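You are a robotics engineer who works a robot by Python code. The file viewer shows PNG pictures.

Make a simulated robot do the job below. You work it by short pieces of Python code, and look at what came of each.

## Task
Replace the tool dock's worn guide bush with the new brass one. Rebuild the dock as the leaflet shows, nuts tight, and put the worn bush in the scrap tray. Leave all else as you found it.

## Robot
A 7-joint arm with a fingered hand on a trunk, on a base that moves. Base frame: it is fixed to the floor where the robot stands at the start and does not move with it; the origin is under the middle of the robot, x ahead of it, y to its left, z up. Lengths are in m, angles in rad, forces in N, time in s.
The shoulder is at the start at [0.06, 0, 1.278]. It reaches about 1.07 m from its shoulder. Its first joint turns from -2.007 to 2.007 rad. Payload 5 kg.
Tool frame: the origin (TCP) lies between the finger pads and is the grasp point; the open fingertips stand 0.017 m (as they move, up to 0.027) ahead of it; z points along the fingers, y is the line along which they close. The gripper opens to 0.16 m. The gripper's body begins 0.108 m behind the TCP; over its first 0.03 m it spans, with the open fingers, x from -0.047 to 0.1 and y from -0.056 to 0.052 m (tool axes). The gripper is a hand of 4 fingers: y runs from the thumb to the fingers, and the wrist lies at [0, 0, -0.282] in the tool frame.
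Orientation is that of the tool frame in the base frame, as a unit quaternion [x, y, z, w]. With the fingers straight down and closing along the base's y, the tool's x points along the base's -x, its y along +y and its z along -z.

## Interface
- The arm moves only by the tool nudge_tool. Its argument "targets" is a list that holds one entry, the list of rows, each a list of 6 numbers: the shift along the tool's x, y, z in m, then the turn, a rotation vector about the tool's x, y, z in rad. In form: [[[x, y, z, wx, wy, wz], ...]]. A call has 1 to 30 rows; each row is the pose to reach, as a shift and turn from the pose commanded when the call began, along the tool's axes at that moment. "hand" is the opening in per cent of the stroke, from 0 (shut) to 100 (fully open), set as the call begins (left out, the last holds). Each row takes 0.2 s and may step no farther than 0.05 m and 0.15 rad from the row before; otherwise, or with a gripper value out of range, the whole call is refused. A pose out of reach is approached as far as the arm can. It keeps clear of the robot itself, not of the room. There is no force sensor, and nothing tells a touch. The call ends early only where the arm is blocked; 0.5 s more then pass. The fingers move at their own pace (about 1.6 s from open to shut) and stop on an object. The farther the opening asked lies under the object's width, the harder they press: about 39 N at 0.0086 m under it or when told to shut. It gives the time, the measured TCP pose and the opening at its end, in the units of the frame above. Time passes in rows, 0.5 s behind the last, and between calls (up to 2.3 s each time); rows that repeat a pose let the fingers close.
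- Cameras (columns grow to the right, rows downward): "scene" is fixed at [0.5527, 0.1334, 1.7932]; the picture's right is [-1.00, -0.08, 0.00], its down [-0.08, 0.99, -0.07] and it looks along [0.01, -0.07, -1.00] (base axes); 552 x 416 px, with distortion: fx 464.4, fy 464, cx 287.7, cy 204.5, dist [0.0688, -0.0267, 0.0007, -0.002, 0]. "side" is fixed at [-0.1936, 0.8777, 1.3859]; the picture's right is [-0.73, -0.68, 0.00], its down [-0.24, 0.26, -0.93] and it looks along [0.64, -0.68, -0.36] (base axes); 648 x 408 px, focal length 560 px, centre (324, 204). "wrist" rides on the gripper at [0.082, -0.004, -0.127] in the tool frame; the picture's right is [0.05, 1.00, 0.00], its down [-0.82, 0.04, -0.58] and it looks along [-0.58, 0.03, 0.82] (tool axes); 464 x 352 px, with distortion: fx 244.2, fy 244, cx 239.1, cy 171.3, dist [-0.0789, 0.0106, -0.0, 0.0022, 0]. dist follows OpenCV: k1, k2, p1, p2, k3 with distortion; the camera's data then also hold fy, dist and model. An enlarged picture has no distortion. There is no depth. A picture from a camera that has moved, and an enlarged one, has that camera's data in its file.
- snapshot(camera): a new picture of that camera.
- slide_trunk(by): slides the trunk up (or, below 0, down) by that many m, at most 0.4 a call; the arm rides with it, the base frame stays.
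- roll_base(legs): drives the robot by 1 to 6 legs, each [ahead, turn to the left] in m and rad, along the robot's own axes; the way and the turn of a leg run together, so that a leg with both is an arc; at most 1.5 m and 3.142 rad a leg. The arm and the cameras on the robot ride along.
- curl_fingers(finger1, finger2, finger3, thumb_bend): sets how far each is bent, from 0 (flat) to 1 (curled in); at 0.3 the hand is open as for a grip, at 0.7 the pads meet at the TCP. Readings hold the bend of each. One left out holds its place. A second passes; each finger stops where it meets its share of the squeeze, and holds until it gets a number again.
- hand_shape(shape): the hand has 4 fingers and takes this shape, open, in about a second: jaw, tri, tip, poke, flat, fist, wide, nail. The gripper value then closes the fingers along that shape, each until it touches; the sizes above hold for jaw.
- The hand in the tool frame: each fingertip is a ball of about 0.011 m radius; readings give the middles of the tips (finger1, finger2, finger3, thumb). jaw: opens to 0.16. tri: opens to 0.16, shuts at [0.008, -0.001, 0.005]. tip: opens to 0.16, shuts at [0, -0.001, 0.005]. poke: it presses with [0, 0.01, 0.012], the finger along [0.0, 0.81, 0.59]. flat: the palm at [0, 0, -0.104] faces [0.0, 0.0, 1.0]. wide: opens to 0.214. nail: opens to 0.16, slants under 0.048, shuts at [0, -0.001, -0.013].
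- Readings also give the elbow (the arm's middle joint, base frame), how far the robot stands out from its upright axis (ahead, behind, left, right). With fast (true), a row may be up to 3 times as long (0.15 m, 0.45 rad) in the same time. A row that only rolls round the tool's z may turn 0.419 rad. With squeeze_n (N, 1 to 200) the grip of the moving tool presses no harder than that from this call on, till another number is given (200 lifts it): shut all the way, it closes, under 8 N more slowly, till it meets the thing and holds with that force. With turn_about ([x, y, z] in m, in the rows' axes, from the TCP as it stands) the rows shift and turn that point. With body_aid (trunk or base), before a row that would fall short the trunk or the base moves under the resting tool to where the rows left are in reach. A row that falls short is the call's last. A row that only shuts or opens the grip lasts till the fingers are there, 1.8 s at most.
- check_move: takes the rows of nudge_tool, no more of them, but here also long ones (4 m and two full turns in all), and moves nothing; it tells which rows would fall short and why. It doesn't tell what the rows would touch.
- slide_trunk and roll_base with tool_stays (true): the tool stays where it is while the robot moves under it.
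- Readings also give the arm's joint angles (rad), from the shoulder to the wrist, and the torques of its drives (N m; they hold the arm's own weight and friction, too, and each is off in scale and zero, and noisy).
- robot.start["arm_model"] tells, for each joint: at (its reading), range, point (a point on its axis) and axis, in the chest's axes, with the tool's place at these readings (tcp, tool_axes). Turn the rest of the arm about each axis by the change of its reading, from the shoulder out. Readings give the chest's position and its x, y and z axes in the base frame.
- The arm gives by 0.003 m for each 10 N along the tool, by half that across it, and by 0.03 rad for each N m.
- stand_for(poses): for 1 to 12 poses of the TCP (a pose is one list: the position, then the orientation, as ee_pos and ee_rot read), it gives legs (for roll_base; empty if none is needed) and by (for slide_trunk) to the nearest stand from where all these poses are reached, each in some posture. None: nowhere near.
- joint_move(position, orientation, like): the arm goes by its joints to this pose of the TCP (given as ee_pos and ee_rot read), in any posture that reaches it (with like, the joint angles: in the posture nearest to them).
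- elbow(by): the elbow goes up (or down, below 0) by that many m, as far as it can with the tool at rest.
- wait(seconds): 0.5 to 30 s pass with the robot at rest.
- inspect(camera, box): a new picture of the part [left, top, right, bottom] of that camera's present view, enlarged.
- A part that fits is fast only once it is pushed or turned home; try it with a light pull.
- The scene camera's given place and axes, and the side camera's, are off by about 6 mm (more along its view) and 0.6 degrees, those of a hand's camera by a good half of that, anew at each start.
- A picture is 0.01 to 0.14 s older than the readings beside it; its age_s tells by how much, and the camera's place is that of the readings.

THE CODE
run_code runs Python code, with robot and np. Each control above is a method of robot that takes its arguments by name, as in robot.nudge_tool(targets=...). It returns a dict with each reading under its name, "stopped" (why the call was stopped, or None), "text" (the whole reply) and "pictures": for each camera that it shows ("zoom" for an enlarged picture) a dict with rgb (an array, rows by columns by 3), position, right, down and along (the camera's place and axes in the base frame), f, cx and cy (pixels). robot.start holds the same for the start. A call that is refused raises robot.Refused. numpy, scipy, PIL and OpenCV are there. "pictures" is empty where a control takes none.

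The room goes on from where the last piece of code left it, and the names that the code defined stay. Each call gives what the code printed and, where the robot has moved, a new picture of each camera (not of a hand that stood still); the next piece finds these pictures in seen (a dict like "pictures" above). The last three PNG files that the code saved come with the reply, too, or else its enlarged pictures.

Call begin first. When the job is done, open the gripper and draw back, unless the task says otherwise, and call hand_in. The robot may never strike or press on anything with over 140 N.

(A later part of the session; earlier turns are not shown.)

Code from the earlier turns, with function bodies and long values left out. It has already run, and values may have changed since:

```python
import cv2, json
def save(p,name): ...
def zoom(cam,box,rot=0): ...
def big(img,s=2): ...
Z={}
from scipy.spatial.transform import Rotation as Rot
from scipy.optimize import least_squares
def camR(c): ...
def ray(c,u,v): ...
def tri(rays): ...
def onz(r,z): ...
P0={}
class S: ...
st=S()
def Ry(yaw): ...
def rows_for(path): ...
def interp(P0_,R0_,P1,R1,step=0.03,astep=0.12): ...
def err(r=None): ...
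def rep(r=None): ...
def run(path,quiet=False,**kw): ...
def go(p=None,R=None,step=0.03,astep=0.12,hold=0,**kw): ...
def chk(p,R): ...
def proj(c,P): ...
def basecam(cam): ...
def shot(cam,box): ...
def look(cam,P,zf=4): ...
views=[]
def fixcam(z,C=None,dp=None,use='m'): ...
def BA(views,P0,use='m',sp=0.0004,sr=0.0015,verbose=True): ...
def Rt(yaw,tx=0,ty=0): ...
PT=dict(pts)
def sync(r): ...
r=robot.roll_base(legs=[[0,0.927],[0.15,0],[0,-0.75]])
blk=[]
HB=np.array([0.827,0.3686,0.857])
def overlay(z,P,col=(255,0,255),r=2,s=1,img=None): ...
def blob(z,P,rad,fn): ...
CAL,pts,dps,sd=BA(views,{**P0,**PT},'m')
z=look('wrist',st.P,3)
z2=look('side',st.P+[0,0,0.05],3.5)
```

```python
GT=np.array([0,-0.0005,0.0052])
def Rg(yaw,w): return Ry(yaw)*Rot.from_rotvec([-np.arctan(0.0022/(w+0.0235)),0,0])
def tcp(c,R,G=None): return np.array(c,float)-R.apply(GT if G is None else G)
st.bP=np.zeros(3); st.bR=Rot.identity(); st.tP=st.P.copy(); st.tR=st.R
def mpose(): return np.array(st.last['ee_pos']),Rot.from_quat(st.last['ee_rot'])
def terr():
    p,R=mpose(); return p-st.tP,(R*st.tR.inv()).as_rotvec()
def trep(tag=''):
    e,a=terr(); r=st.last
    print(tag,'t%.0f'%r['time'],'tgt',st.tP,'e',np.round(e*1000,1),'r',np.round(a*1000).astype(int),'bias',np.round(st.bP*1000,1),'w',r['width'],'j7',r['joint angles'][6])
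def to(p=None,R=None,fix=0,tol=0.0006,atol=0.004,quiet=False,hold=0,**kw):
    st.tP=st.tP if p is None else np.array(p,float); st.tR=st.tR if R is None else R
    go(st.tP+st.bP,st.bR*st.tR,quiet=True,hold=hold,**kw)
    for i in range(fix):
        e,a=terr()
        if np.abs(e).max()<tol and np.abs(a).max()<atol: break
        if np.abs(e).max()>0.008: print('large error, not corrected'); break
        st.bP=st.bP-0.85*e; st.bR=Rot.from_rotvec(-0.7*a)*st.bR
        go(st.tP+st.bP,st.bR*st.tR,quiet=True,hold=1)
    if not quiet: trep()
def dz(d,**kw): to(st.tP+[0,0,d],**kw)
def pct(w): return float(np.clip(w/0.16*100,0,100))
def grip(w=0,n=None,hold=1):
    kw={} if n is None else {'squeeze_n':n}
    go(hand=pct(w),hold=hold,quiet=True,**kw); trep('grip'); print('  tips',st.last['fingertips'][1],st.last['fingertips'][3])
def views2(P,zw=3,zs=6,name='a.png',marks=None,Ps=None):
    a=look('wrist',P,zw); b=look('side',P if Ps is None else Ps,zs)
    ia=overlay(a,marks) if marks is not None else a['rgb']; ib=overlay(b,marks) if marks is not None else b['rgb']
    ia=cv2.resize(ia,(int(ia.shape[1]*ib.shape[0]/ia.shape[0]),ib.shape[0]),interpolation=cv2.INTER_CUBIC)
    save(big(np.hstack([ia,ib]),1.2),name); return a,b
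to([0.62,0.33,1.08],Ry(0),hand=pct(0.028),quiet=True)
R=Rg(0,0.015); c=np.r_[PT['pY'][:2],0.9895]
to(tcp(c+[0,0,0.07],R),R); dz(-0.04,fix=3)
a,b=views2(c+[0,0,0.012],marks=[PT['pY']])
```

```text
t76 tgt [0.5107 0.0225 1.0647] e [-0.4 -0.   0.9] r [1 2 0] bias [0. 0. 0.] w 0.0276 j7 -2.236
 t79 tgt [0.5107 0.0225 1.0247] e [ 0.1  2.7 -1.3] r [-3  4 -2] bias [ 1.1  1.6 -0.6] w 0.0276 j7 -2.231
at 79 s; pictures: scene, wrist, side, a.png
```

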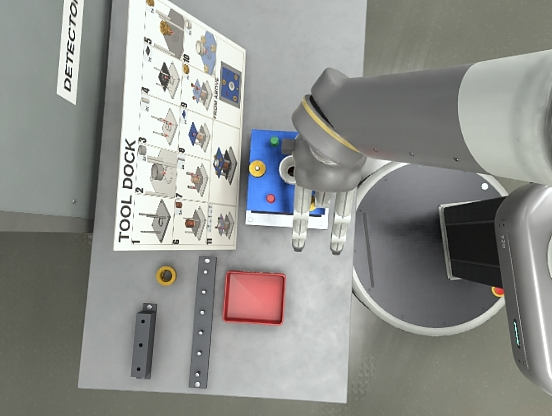

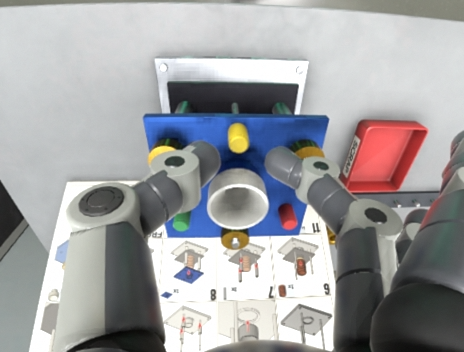

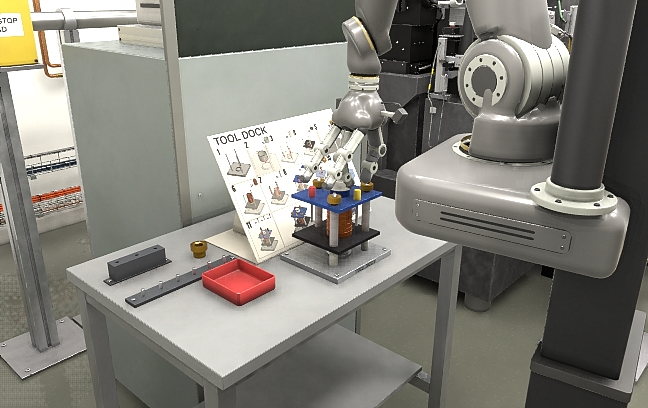

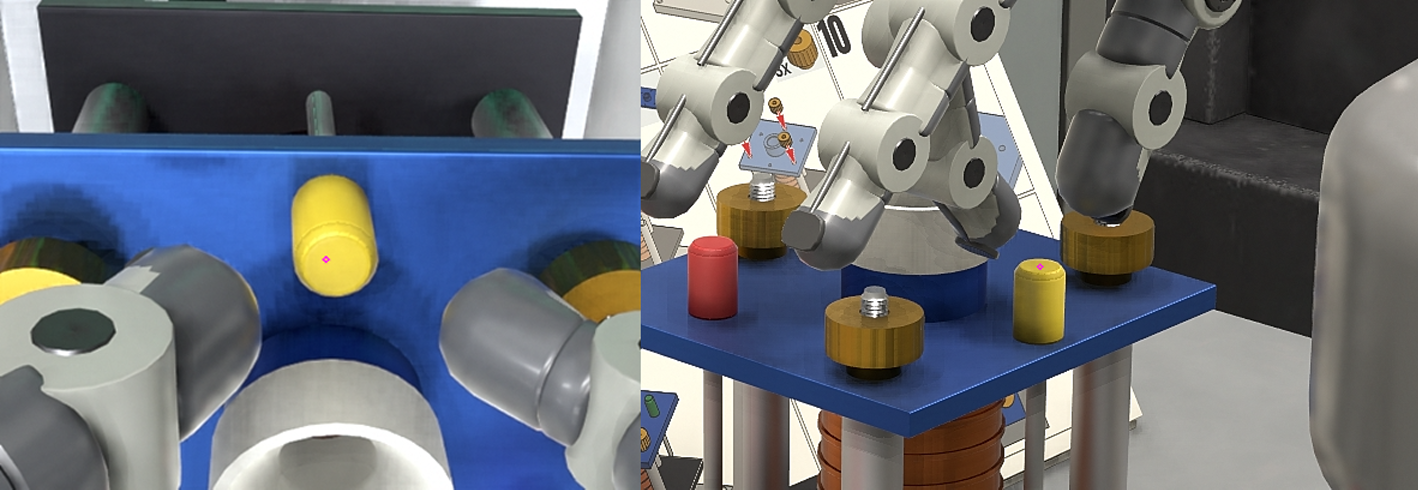

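```python
def cyl_pts(c,r,z0,z1,n=48,axis=None):
    t=np.linspace(0,2*np.pi,n,endpoint=False); ring=np.c_[r*np.cos(t),r*np.sin(t)]
    return np.r_[np.c_[ring+c[:2],np.full(n,z0)],np.c_[ring+c[:2],np.full(n,z1)]]
def hullcen(uv):
    h=cv2.convexHull(uv.astype(np.float32)); m=cv2.moments(h); return np.array([m['m10'],m['m01']])/m['m00'],m['m00']
def ymask(im): return (im[...,0]-im[...,2]>70)&(im[...,1]-im[...,2]>50)
def locY(use):
    z=locY.z; b=blob(z,PT['pY']-[0,0,0.01],40,ymask); c=fixcam(z,use=use)
    s=least_squares(lambda d:hullcen(proj(c,np.r_[cyl_pts(PT['pY'][:2]+d,0.0075,0.974,0.993),cyl_pts(PT['pY'][:2]+d,0.006,0.974,0.9948)]))[0]-b[1],[0,0],diff_step=None,x_scale=0.001,method='lm',jac=lambda d:np.array([(hullcen(proj(c,cyl_pts(PT['pY'][:2]+d+e,0.0075,0.974,0.994)))[0]-hullcen(proj(c,cyl_pts(PT['pY'][:2]+d,0.0075,0.974,0.994)))[0])/1e-3 for e in np.eye(2)*1e-3]).T)
    return -s.x*1000  # true TCP minus assumed TCP
st.bP[:]=0; st.bR=Rot.identity()
base=st.tP.copy()
for d in [[0,0,0],[0,0.003,0],[0,0,0],[0,-0.003,0],[0,0,0],[0.003,0,0],[0,0,0],[-0.003,0,0],[0,0,0],[0,0,0.02],[0,0,0],[0,0,0]]:
    to(base+d,quiet=True,hold=1); locY.z=look('wrist',PT['pY'],4); e,a=terr()
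    print(np.array(d)*1000,'read-cmd',np.round(e*1000,1),np.round(a*1000),'true-cmd',np.round(locY('c'),2),'true-read',np.round(locY('m'),2))
```

```text
[0 0 0] read-cmd [-2.3 -0.4 -0.8] [-3.  4. -2.] true-cmd [-2.59 -0.95] true-read [ 0.28 -0.33]
[0. 3. 0.] read-cmd [-1.5 -0.8 -0.8] [-7.  4. -2.] true-cmd [-2.15 -1.78] true-read [-0.09 -0.62]
[0 0 0] read-cmd [-0.1 -0.4  0.3] [-3.  4. -2.] true-cmd [-2.01 -0.82] true-read [-1.91 -0.29]
[ 0. -3.  0.] read-cmd [-2.2 -0.6 -0.5] [-3.  4. -4.] true-cmd [-2.41 -0.77] true-read [0.2  0.04]
[0 0 0] read-cmd [-1.5 -0.9  0.2] [-3.  4. -4.] true-cmd [-2.24 -1.56] true-read [-0.69 -0.52]
[3. 0. 0.] read-cmd [-1.5 -1.8  0.1] [-3.  4. -4.] true-cmd [-2.81 -1.27] true-read [-1.22  0.67]
[0 0 0] read-cmd [-2.2 -1.6  0.4] [-3.  4. -4.] true-cmd [-2.07 -1.44] true-read [0.07 0.28]
[-3.  0.  0.] read-cmd [-1.3  0.4 -0.1] [-3.  4. -4.] true-cmd [-1.73 -0.63] true-read [-0.22 -0.85]
[0 0 0] read-cmd [-1.3  0.3 -1.7] [-3.  4. -4.] true-cmd [-2.35 -0.59] true-read [-0.02 -0.6 ]
[ 0.  0. 20.] read-cmd [-2.  -0.7  0.5] [-3.  4. -2.] true-cmd [-2.12 -1.26] true-read [-0.12 -0.39]
[0 0 0] read-cmd [-1.1 -0.6  0.1] [-5. -2. -4.] true-cmd [-1.82 -1.46] true-read [-0.88 -0.63]
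[0 0 0] read-cmd [-0.6 -0.8 -0.1] [-5. -2. -4.] true-cmd [-1.68 -1.41] true-read [-1.13 -0.37]
at 86 s; pictures: scene, wrist, side, 122_zoom.png, 124_zoom.png, 126_zoom.png
```

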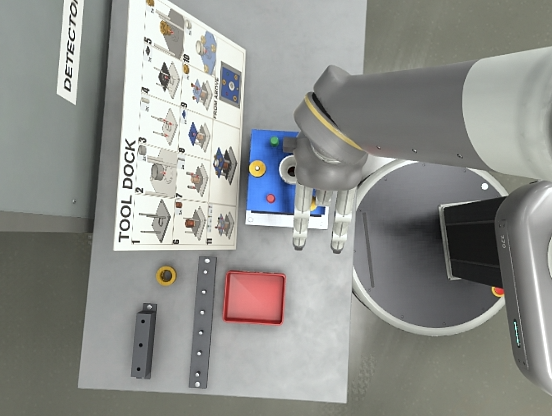

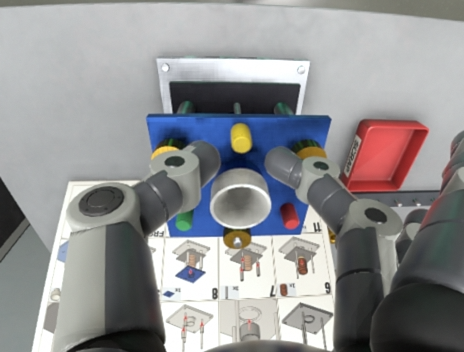

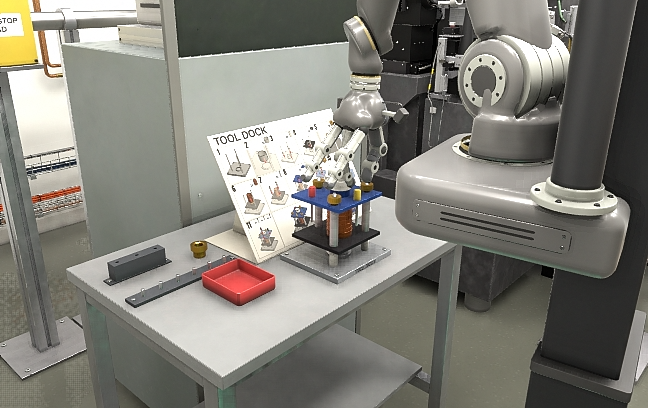

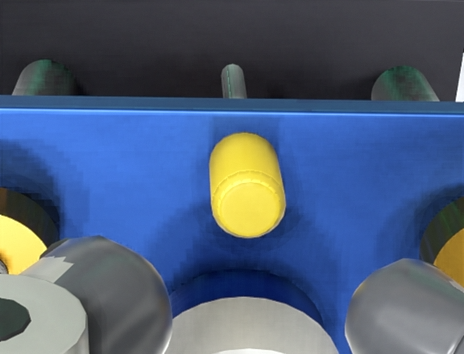

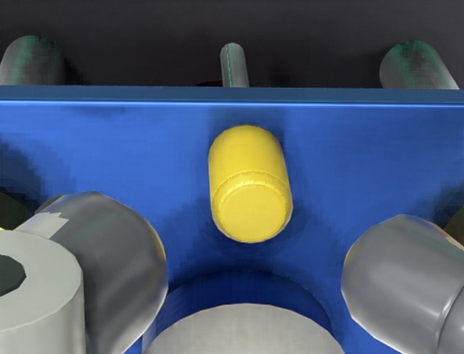

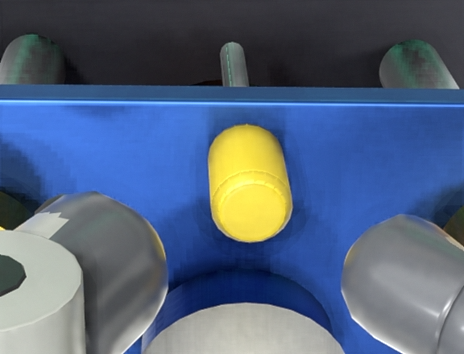

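```python
LOG=[]
_run0=run
def run(path,quiet=False,log=True,**kw):
    r=_run0(path,quiet=quiet,**kw)
    if log: LOG.append((st.P.copy(),st.R,np.array(r['ee_pos']),Rot.from_quat(r['ee_rot'])))
    return r
def refit(extra=(),apply=True):
    L=list(extra)+LOG; c=np.mean([l[0] for l in L],0)
    def f(x):
        D=Rot.from_rotvec(x[3:])
        return np.concatenate([np.r_[(D.apply(p-c)+c+x[:3]-mp)/0.0008,(mR*(D*R).inv()).as_rotvec()/0.003] for p,R,mp,mR in L])
    s=least_squares(f,np.zeros(6),loss='soft_l1',x_scale=0.001); x=s.x; print('refit',len(L),np.round(x*1000,1),'rms',np.round(np.sqrt((s.fun.reshape(-1,6)**2).mean(0))*[.8,.8,.8,3,3,3],1))
    if apply:
        D=Rot.from_rotvec(x[3:]); st.P=D.apply(st.P-c)+c+x[:3]; st.R=D*st.R
        LOG[:]=[(D.apply(p-c)+c+x[:3],D*R,mp,mR) for p,R,mp,mR in L]
ex=[(z['cmdP'],z['cmdR'],z['mP'],z['mR']) for z in blk]
to([0.51,0.02,1.1],quiet=True)
for p,y in [([0.56,-0.1,1.1],-0.5),([0.5,-0.2,1.0],0),([0.5,-0.2,1.1],0.5),([0.6,0.1,1.12],0),([0.6,0.3,1.1],-0.5),([0.75,0.35,1.0],0.5),([0.55,0.3,1.0],0),([0.5,0.2,1.1],0)]:
    to(p,Ry(y),quiet=True)
refit(ex)
R=Rg(0,0.015); c=np.r_[PT['pY'][:2],0.9895]
to(tcp(c+[0,0,0.07],R),R); dz(-0.04)
locY.z=look('wrist',PT['pY'],4); print(locY('c'),locY('m'))
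save(overlay(locY.z,[PT['pY']]),'a.png')
```

```text
refit 12 [-0.4 -1.3 -0.3 -0.9  0.6 -5.8] rms [0.9 0.7 0.9 2.8 2.8 2. ]
 t104 tgt [0.5107 0.0225 1.0647] e [ 0.6 -1.6  0.2] r [1 2 2] bias [0. 0. 0.] w 0.0277 j7 -2.098
 t104 tgt [0.5107 0.0225 1.0247] e [-1.1 -2.6 -0.7] r [-3 -2  0] bias [0. 0. 0.] w 0.0277 j7 -2.039
[-1.449  -1.6852] [-0.0903  1.1214]
at 104 s; pictures: scene, wrist, side, a.png
```

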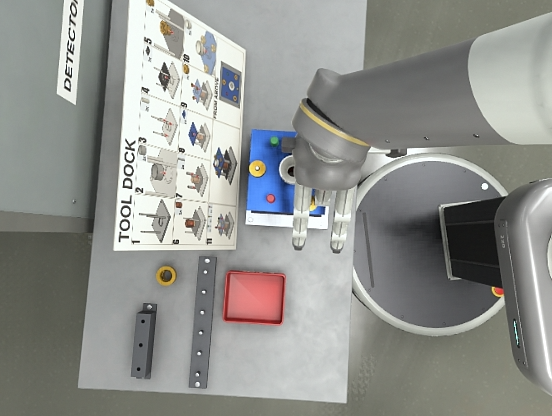

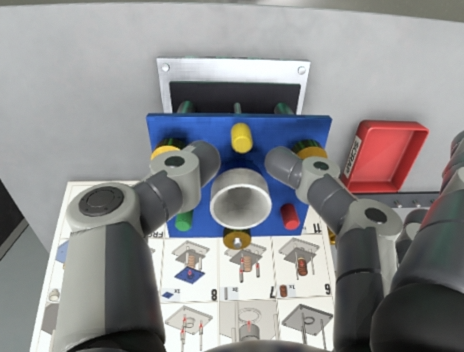

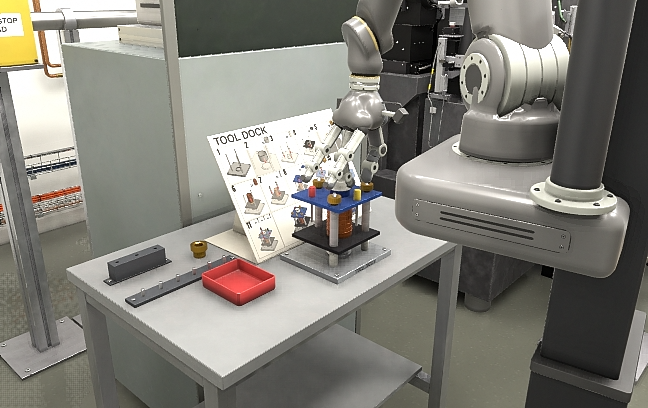

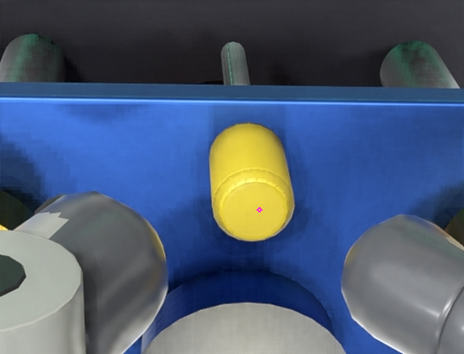

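```python
MASK={'pY':ymask,'pR':lambda im:(im[...,0]-im[...,1]>50)&(im[...,0]-im[...,2]>40)&(im[...,1]-im[...,2]<25),'pG':lambda im:(im[...,1]-im[...,0]>25)&(im[...,1]-im[...,2]>12)}
def tcam(z):  # camera as if the tool stood at the target pose
    zz=dict(z); zz['mP']=z['tP']; zz['mR']=z['tR']; return fixcam(zz)
_shot0=shot
def shot(cam,box):
    z=_shot0(cam,box); z['tP']=st.tP.copy(); z['tR']=st.tR; return z
def solve2(fun,target):
    d=np.zeros(2)
    for i in range(4):
        f0=fun(d); J=np.array([(fun(d+e)-f0)/1e-3 for e in np.eye(2)*1e-3]).T; d=d+np.linalg.solve(J,target-f0)
    return d
def locpin(name,top,zf=4):
    z=look('wrist',top-[0,0,0.008],zf); b=blob(z,top-[0,0,0.01],45,MASK[name]); c=tcam(z)
    model=lambda d:proj(c,np.r_[cyl_pts(top[:2]+d,0.0075,top[2]-0.021,top[2]-0.002),cyl_pts(top[:2]+d,0.006,top[2]-0.021,top[2])])
    d=solve2(lambda d:hullcen(model(d))[0],b[1]); print('pin seen at offset',np.round(d*1000,2),'area ratio %.2f'%(b[2][4]/hullcen(model(d))[1]))
    img=z['rgb'].copy(); cv2.polylines(img,[np.int32((cv2.convexHull(model(d).astype(np.float32))-0.5)*16)],True,(255,0,255),1,cv2.LINE_AA,4); locpin.img=img
    return d
d=locpin('pY',PT['pY']); st.bP[:2]+=d
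dz(-0.015); d=locpin('pY',PT['pY']); st.bP[:2]+=d; i1=locpin.img
dz(-0.015); z=look('wrist',PT['pY'],4); i2=z['rgb']
grip(0,15); z=look('wrist',PT['pY'],4); i3=z['rgb']
save(np.hstack([i1,i2,i3]),'a.png')
```

```text
pin seen at offset [1.47 1.68] area ratio 0.98
 t105 tgt [0.5107 0.0225 1.0097] e [ 0.8  0.5 -0.6] r [-3  0  2] bias [1.5 1.7 0. ] w 0.0277 j7 -2.011
pin seen at offset [-0.07 -0.6 ] area ratio 0.97
 t106 tgt [0.5107 0.0225 0.9947] e [ 0.5 -0.   0.6] r [-3  0  2] bias [1.4 1.1 0. ] w 0.0281 j7 -1.991
grip t107 tgt [0.5107 0.0225 0.9947] e [ 0.8 -0.   0.5] r [-3 -2  2] bias [1.4 1.1 0. ] w 0.0112 j7 -1.991
  tips [0.0003, 0.0142, 0.0052] [-0.0005, -0.019, 0.0033]
at 107 s; pictures: scene, wrist, side, a.png
```

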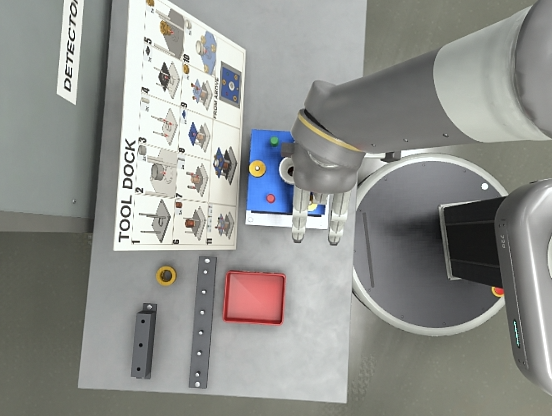

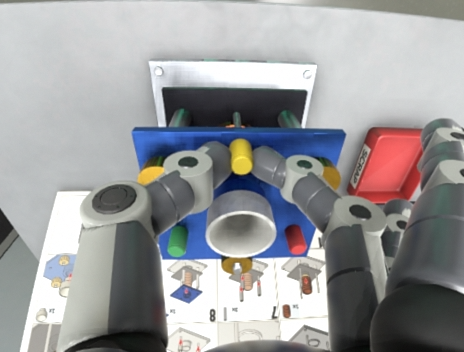

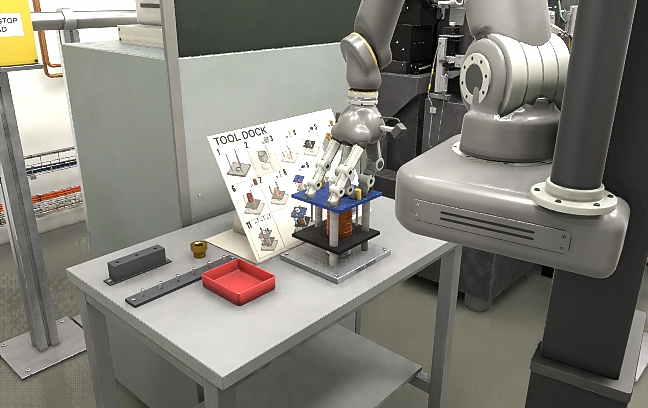

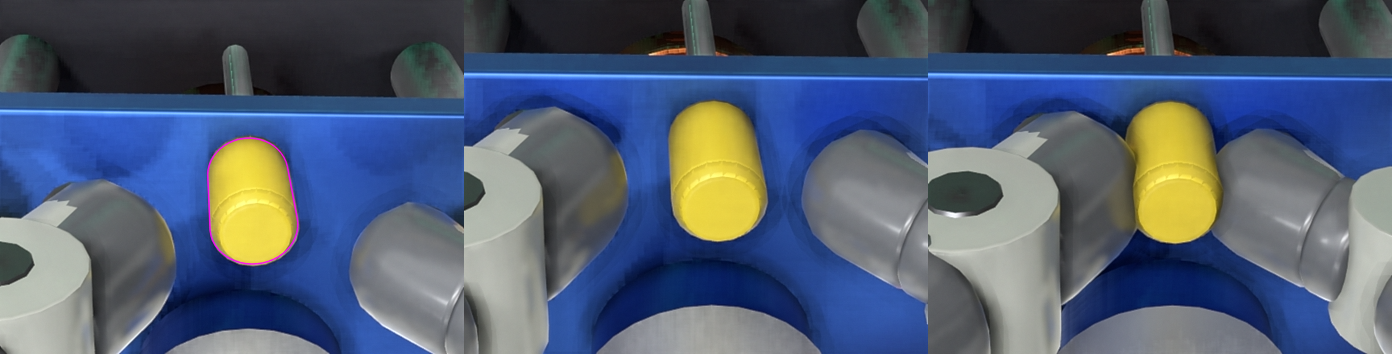

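```python
dz(0.01,step=0.005); dz(0.075,step=0.012)
c=st.tP+st.tR.apply(GT); tip=c+[0,0,-0.0755]
a,b=views2(c-[0,0,0.035],zw=3,zs=6,marks=[tip,c+[0,0,0.005]])
```

```text
t108 tgt [0.5107 0.0225 1.0047] e [ 0.3  2.3 -1. ] r [-3 -2  0] bias [1.4 1.1 0. ] w 0.011 j7 -2.002
 t110 tgt [0.5107 0.0225 1.0797] e [ 1.3  1.8 -0.1] r [-5 -2  0] bias [1.4 1.1 0. ] w 0.011 j7 -2.105
at 110 s; pictures: scene, wrist, side, a.png
```

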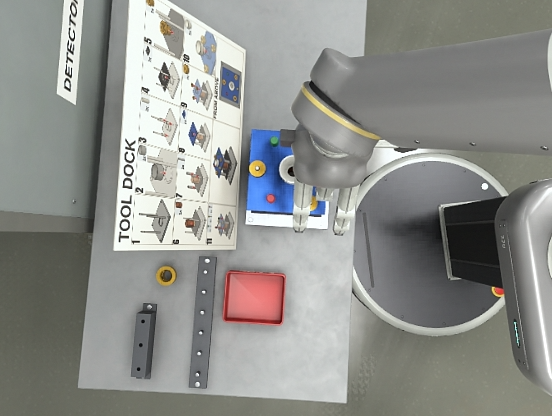

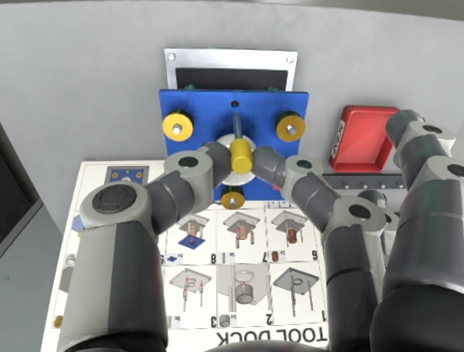

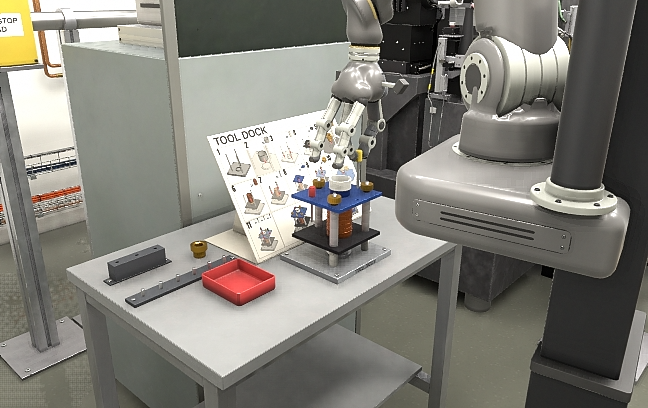

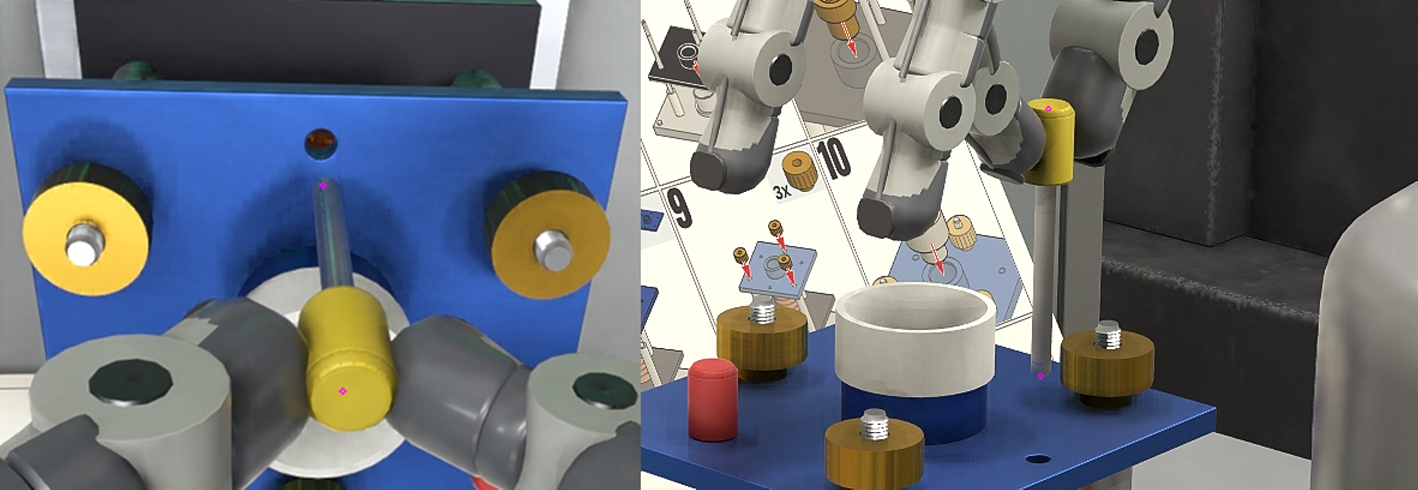

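```python
def cam_of(z): return tcam(z) if z['cam']=='wrist' else fixcam(z)
def overlay(z,P,col=(255,0,255),r=2,s=1,img=None):
    img=(big(z['rgb'],s) if s!=1 else z['rgb'].copy()) if img is None else img
    for u,v in proj(cam_of(z),np.array(P)): cv2.circle(img,(int(round((u*s-0.5)*16)),int(round((v*s-0.5)*16))),r*16,col,1,cv2.LINE_AA,4)
    return img
def lochole(z,P,thr=62,rad=25):
    b=blob(z,P,rad,lambda im:im.mean(2)<thr); q=onz(ray(tcam(z),*b[1]),P[2]); print('hole offset',np.round((q-P)[:2]*1000,2),b[2][2:]); return (q-P)[:2]
PINL=0.0755
dz(0.03,quiet=True); st.bP[:]=0
R=Rg(1.0,0.012)
to([0.6,0.30,1.11],quiet=True)
to(tcp(PT['h3']+[0,0,PINL+0.06],R),R,quiet=True); dz(-0.047)
c=st.tP+st.tR.apply(GT); tip=c+[0,0,-PINL]
a,b=views2(PT['h3']+[0,0,0.012],zw=6,zs=6,marks=[tip,PT['h3']]); lochole(a,PT['h3'])
```

```text
t116 tgt [0.8263 0.4125 0.953 ] e [ 0.5  0.9 -0.8] r [-1 -3  4] bias [0. 0. 0.] w 0.0112 j7 -2.424
Traceback (most recent call last):
  File "code21", line 15, in <module>
    a,b=views2(PT['h3']+[0,0,0.012],zw=6,zs=6,marks=[tip,PT['h3']]); lochole(a,PT['h3'])
                                                                     ~~~~~~~^^^^^^^^^^^^
  File "code21", line 8, in lochole
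    b=blob(z,P,rad,lambda im:im.mean(2)<thr); q=onz(ray(tcam(z),*b[1]),P[2]); print('hole offset',np.round((q-P)[:2]*1000,2),b[2][2:]); return (q-P)[:2]
                                                                 ~^^^
TypeError: 'NoneType' object is not subscriptable
at 116 s; pictures: scene, wrist, side, a.png
```

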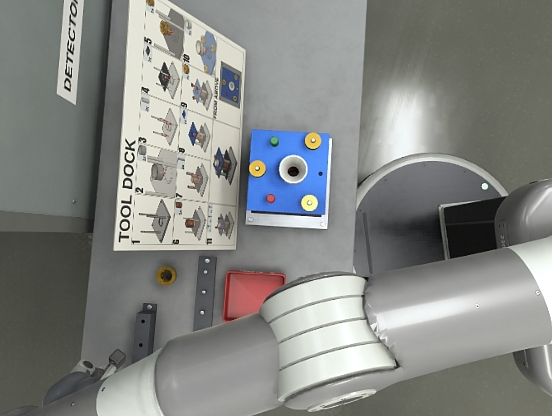

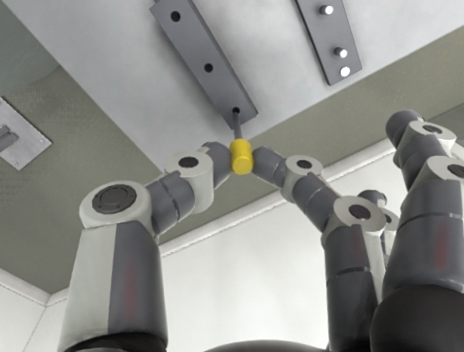

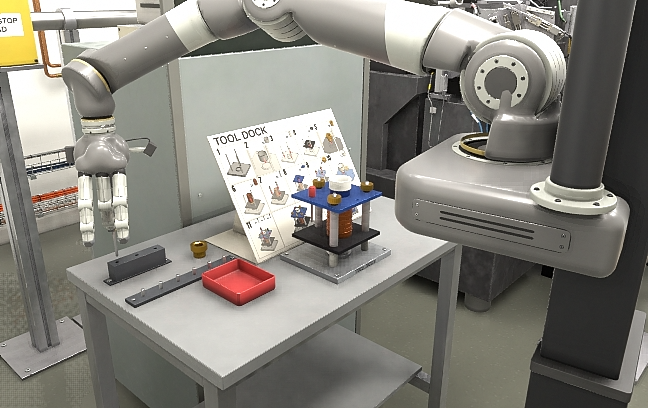

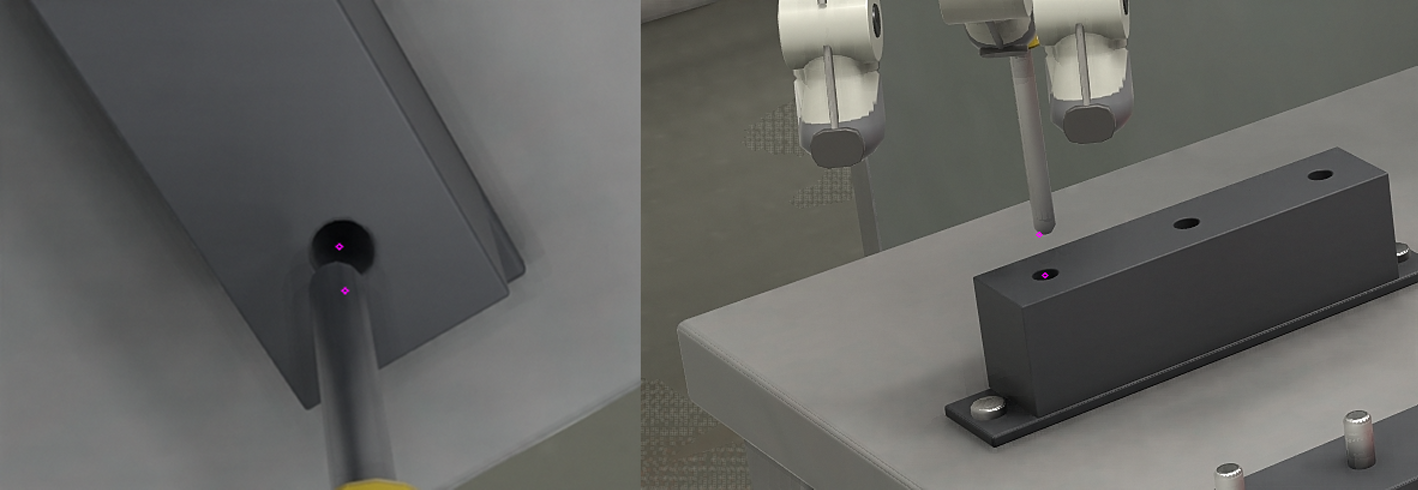

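```python
def wpt(a,u,v,z): return onz(ray(tcam(a),(u+.5)/1.383,(v+.5)/1.383),z)
tipc=wpt(a,338,285,tip[2]+0.00275); hole=wpt(a,342.5,249,PT['h3'][2]); print(tipc-tip,hole-PT['h3'])
d=hole-tipc; d[2]=0
to(st.tP+d); dz(-0.010,step=0.005)
a=look('side',PT['h3']+[0,0,0.02],6); i1=a['rgb']
dz(-0.008,step=0.003); 
a,b=views2(PT['h3']+[0,0,0.02],zw=4,zs=6)
```

```text
[-0.0001 -0.0019  0.0028] [-0.0001  0.0005  0.    ]
 t117 tgt [0.8262 0.415  0.953 ] e [ 0.1  0.9 -0.7] r [ 0 -4  4] bias [0. 0. 0.] w 0.0112 j7 -2.423
 t118 tgt [0.8262 0.415  0.943 ] e [1.6 0.6 0.1] r [-1 -3  4] bias [0. 0. 0.] w 0.0112 j7 -2.417
 t118 tgt [0.8262 0.415  0.935 ] e [-0.   0.  -0.1] r [ 0 -4  4] bias [0. 0. 0.] w 0.0112 j7 -2.412
at 119 s; pictures: scene, wrist, side, a.png
```

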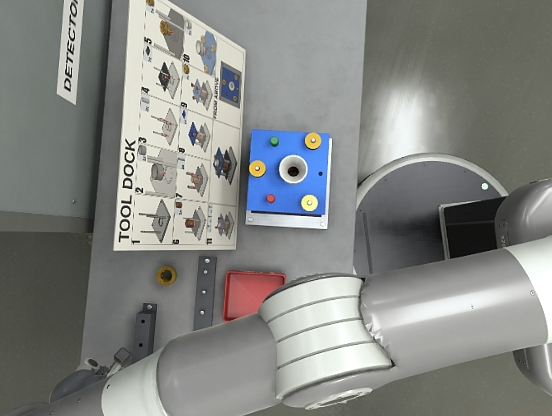

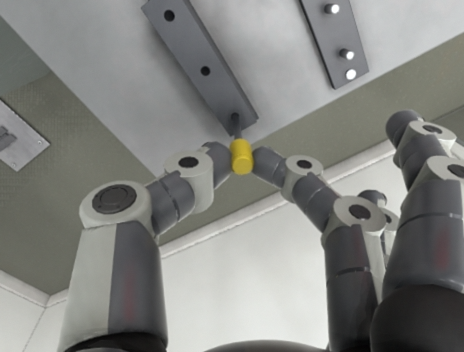

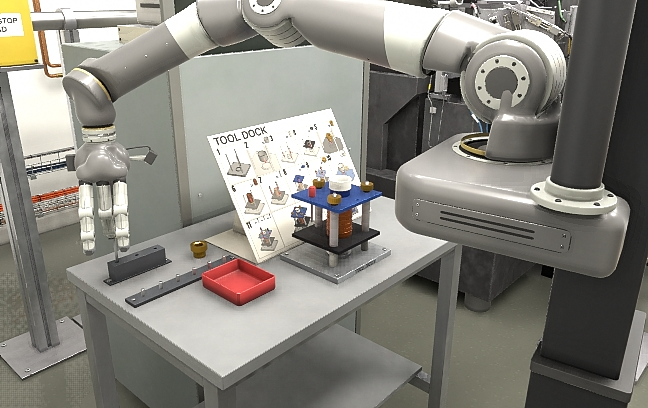

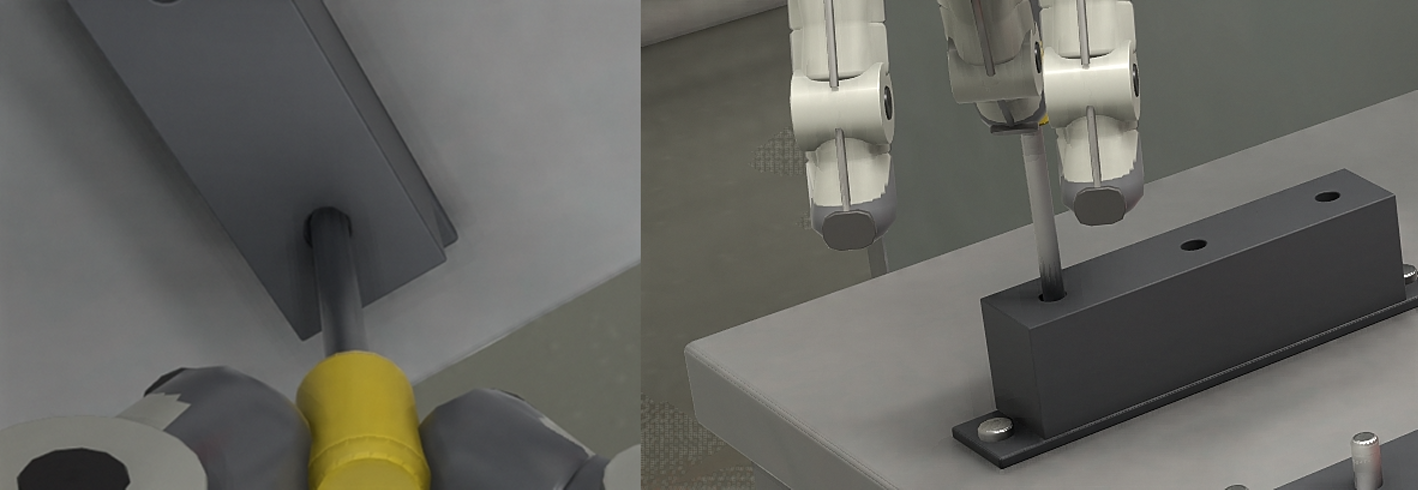

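```python
dz(-0.012,step=0.004); dz(-0.012,step=0.004)
grip(0.028); dz(0.035,step=0.012)
a,b=views2(PT['h3']+[0,0,0.035],zw=4,zs=6,marks=[PT['h3']+[0,0,h] for h in(0,0.04,0.05)])
```

```text
t119 tgt [0.8262 0.415  0.923 ] e [-0.3 -0.7  0.6] r [-1 -3  4] bias [0. 0. 0.] w 0.0112 j7 -2.41
 t120 tgt [0.8262 0.415  0.911 ] e [0.7 0.5 0.1] r [ 0 -4  4] bias [0. 0. 0.] w 0.0112 j7 -2.405
grip t122 tgt [0.8262 0.415  0.911 ] e [0.8 0.5 0.2] r [ 0 -4  4] bias [0. 0. 0.] w 0.0276 j7 -2.405
  tips [0.0001, 0.0243, 0.0073] [0.0001, -0.0264, 0.0043]
 t123 tgt [0.8262 0.415  0.946 ] e [0.8 0.5 1.5] r [ 0 -4  4] bias [0. 0. 0.] w 0.0276 j7 -2.421
at 123 s; pictures: scene, wrist, side, a.png
```

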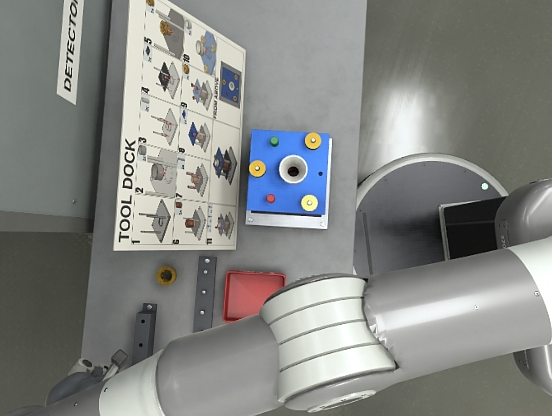

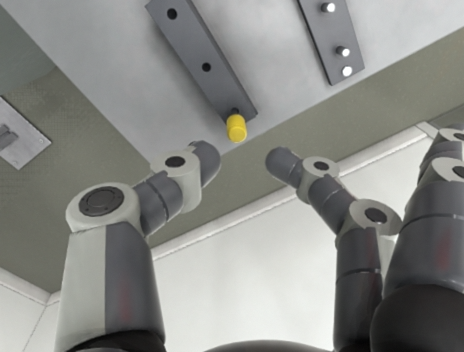

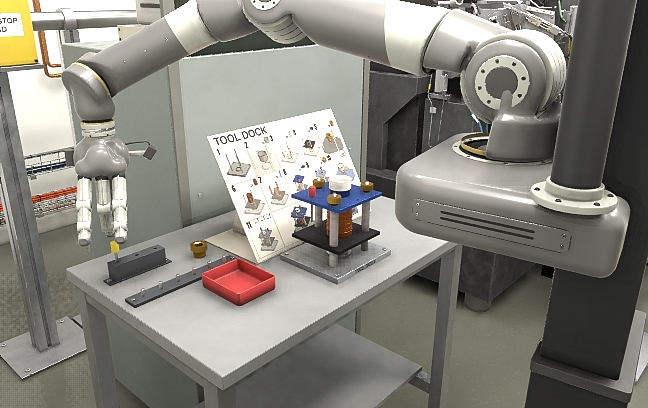

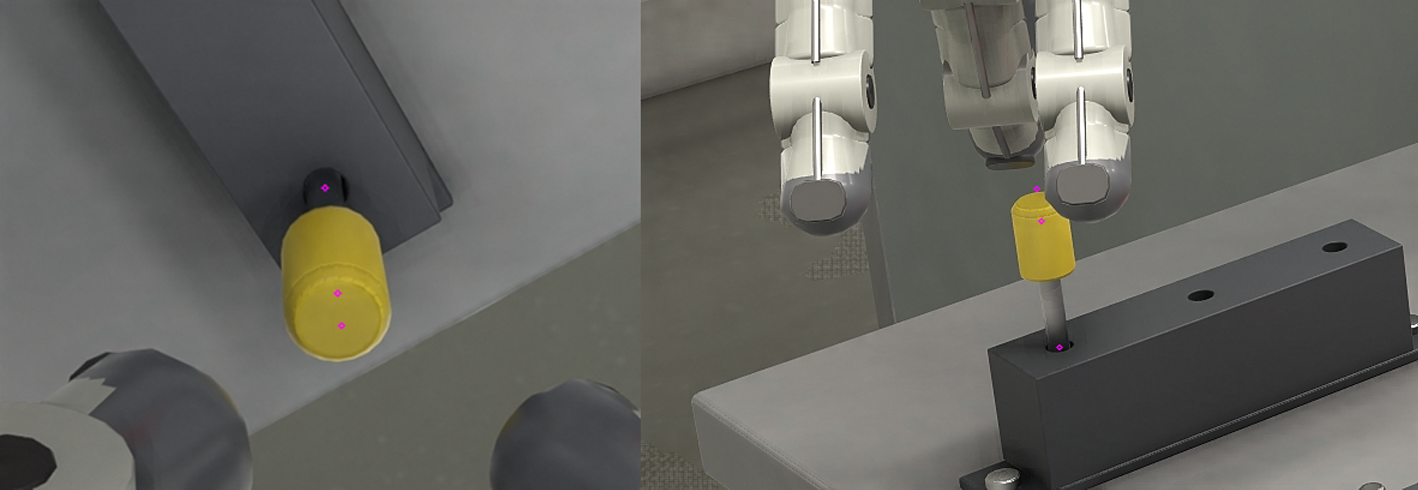

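```python
def pickpin(name,top,yaw,ztravel=1.07):
    R=Rg(yaw,0.012); c=top-[0,0,0.0052]; st.bP[:]=0
    to(tcp(np.r_[c[:2],ztravel],R),R,hand=pct(0.028),quiet=True)
    to(tcp(c+[0,0,0.03],R),quiet=True); d=locpin(name,top); st.bP[:2]+=d
    dz(-0.015,quiet=True); d=locpin(name,top); st.bP[:2]+=d; i1=locpin.img
    assert np.abs(d).max()<0.002
    dz(-0.015,step=0.008); i2=look('wrist',top,4)['rgb']
    grip(0,15); i3=look('wrist',top,4)['rgb']
    save(np.hstack([i1,i2,i3]),'a.png')
dz(0.06,quiet=True); to([0.62,0.30,1.08],quiet=True)
pickpin('pR',PT['pR'],0.96)
```

```text
pin seen at offset [0.9  1.39] area ratio 0.94
pin seen at offset [-0.4  -0.08] area ratio 0.93
 t130 tgt [0.5931 0.074  0.9948] e [0.6 0.3 1.1] r [ 0 -1  1] bias [0.5 1.3 0. ] w 0.0281 j7 -2.539
grip t132 tgt [0.5931 0.074  0.9948] e [0.3 0.5 0.8] r [-1 -4  5] bias [0.5 1.3 0. ] w 0.0037 j7 -2.539
  tips [0.0, 0.0113, 0.0056] [0.0002, -0.0148, 0.0037]
at 132 s; pictures: scene, wrist, side, a.png
```

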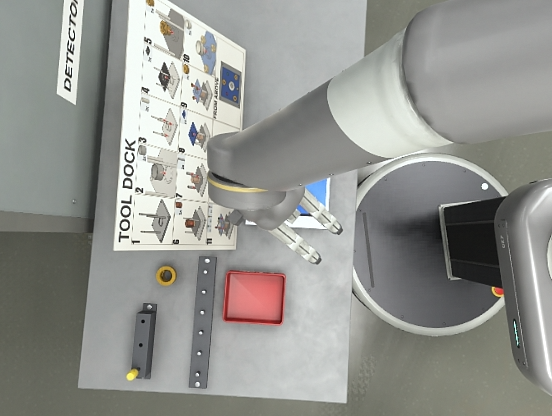

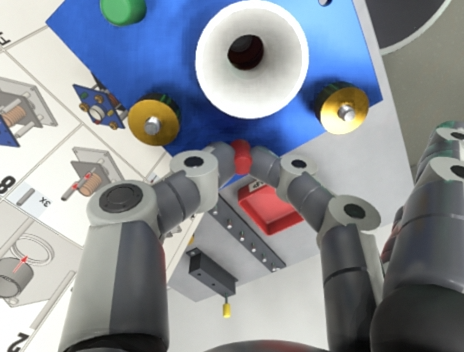

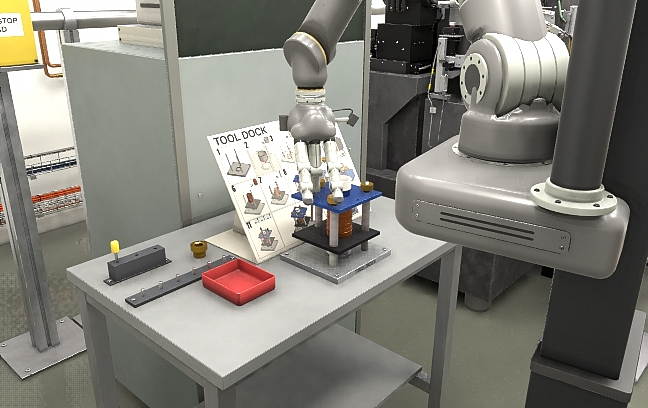

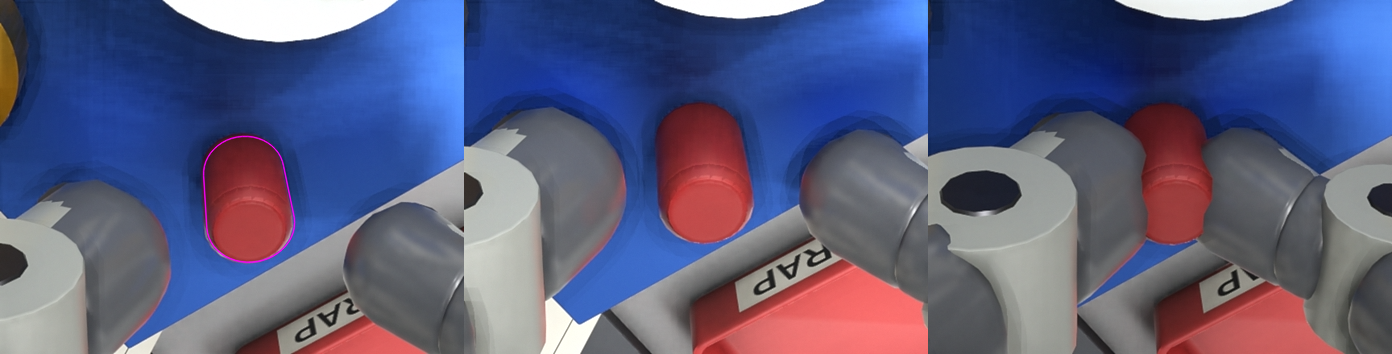

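```python
print(st.last['text'])
grip(0.024); i1=look('wrist',PT['pR'],4)['rgb']
grip(0,6,hold=3); i2=look('wrist',PT['pR'],4)['rgb']
r=robot.wait(seconds=2); print(r['width'],r['fingertips']); i3=look('wrist',PT['pR'],4)['rgb']
save(np.hstack([i1,i2,i3]),'a.png')
```

```text
time: 131.9
ee_pos: [0.5934, 0.0745, 0.9956]
ee_rot: [-0.464, 0.886, 0.026, -0.013]
width: 0.0037
shape: tip
bend: [0.09, 0.7, 0.08, 0.68]
fingertips: [[0.0296, 0.1148, -0.0075], [0.0, 0.0113, 0.0056], [-0.03, 0.1173, -0.0086], [0.0002, -0.0148, 0.0037]]
joint angles: [0.737, 0.574, 0.476, 2.082, -0.576, 0.731, -2.539]
joint torques: [-1.49, -21.67, 2.67, -6.17, -0.06, 0.07, 0.01]
elbow: [0.3649, 0.0205, 1.5837]
joints allow a turn about the tool's z of: [6.283, -0.698]
trunk travel left (down, up): [-0.887, 0.103]
robot x, y, heading: [0.09, 0.1238, 0.182]
stands out: [0.554, 0.302, 0.345, 0.345]
chest position: [0.0909, 0.1217, 1.2777]
chest axes: [[0.9835, 0.1808, 0.0], [-0.1808, 0.9835, 0.0], [0.0001, 0.0, 1.0]]
grip t133 tgt [0.5931 0.074  0.9948] e [0.4 0.5 1.2] r [-1 -4  3] bias [0.5 1.3 0. ] w 0.0234 j7 -2.539
  tips [-0.0003, 0.0221, 0.0053] [-0.0002, -0.0246, 0.0038]
grip t135 tgt [0.5931 0.074  0.9948] e [0.4 0.5 0.9] r [ 0 -1  3] bias [0.5 1.3 0. ] w 0.0058 j7 -2.539
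  tips [-0.0001, 0.0122, 0.0061] [0.0, -0.0151, 0.004]
0.0058 [[0.0296, 0.0946, 0.0048], [-0.0001, 0.0122, 0.0061], [-0.0291, 0.0953, 0.005], [0.0, -0.0151, 0.004]]
at 137 s; pictures: scene, wrist, side, a.png
```

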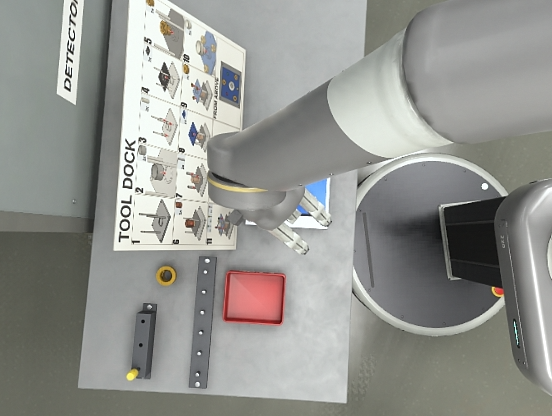

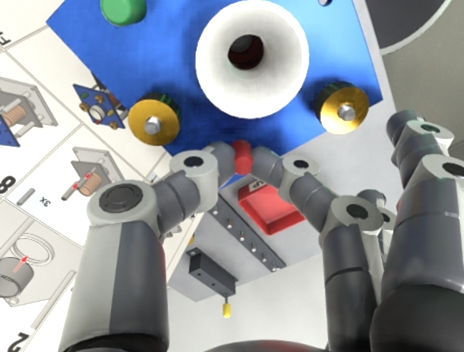

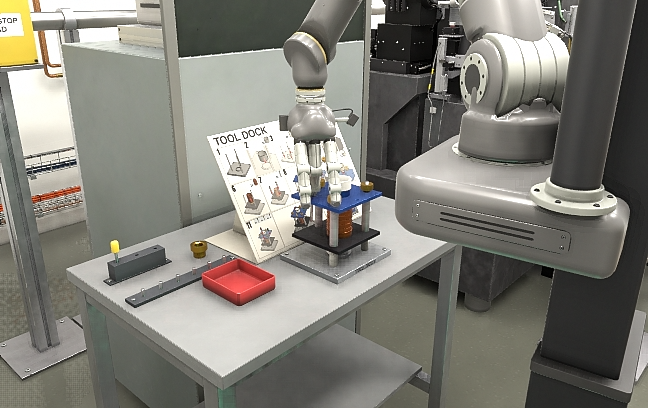

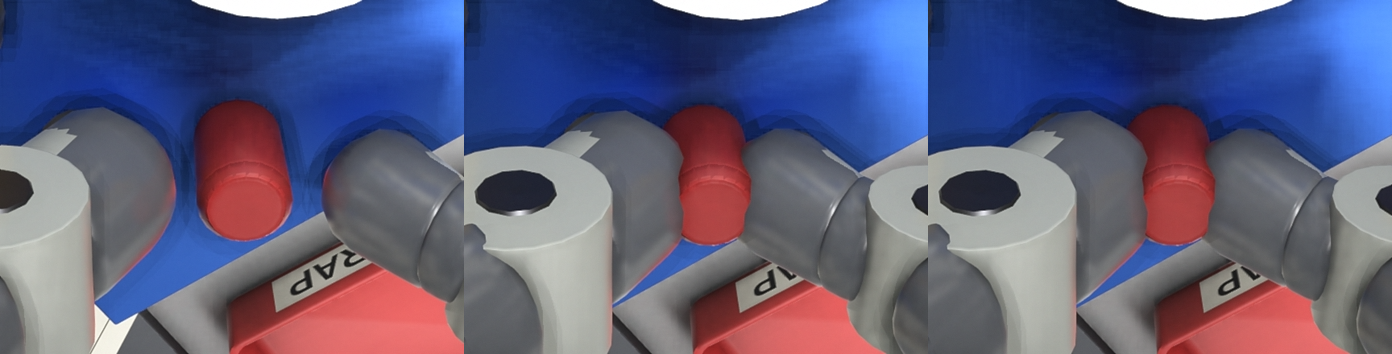

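```python
print(r['bend'])
a,b=views2(PT['pR'],zw=6,zs=6,marks=[PT['pR']]+[st.tP+st.tR.apply(t) for t in np.array(r['fingertips'])])
```

```text
[0.27, 0.7, 0.27, 0.68]
at 137 s; pictures: a.png
```

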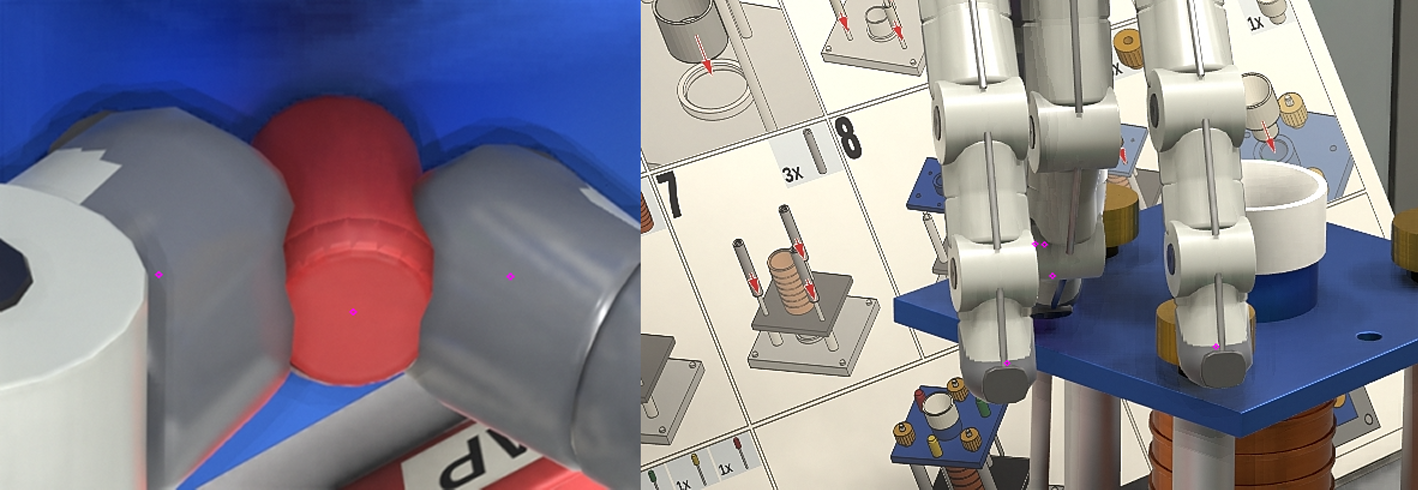

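```python
dz(0.012,step=0.004); i1=look('side',PT['pR']-[0,0,0.02],6)['rgb']; print(st.last['bend'])
dz(0.073,step=0.012); print(st.last['bend'])
c=st.tP+st.tR.apply(GT); tip=c+[0,0,-PINL]
a,b=views2(c-[0,0,0.035],zw=3,zs=6,marks=[tip,c+[0,0,0.005]])
```

```text
t138 tgt [0.5931 0.074  1.0068] e [0.5 1.6 0. ] r [-2 -2  3] bias [0.5 1.3 0. ] w 0.0058 j7 -2.56
[0.27, 0.7, 0.27, 0.68]
 t140 tgt [0.5931 0.074  1.0798] e [2.  1.6 0. ] r [ 0 -3  3] bias [0.5 1.3 0. ] w 0.0057 j7 -2.7
[0.27, 0.7, 0.27, 0.68]
at 140 s; pictures: scene, wrist, side, a.png
```

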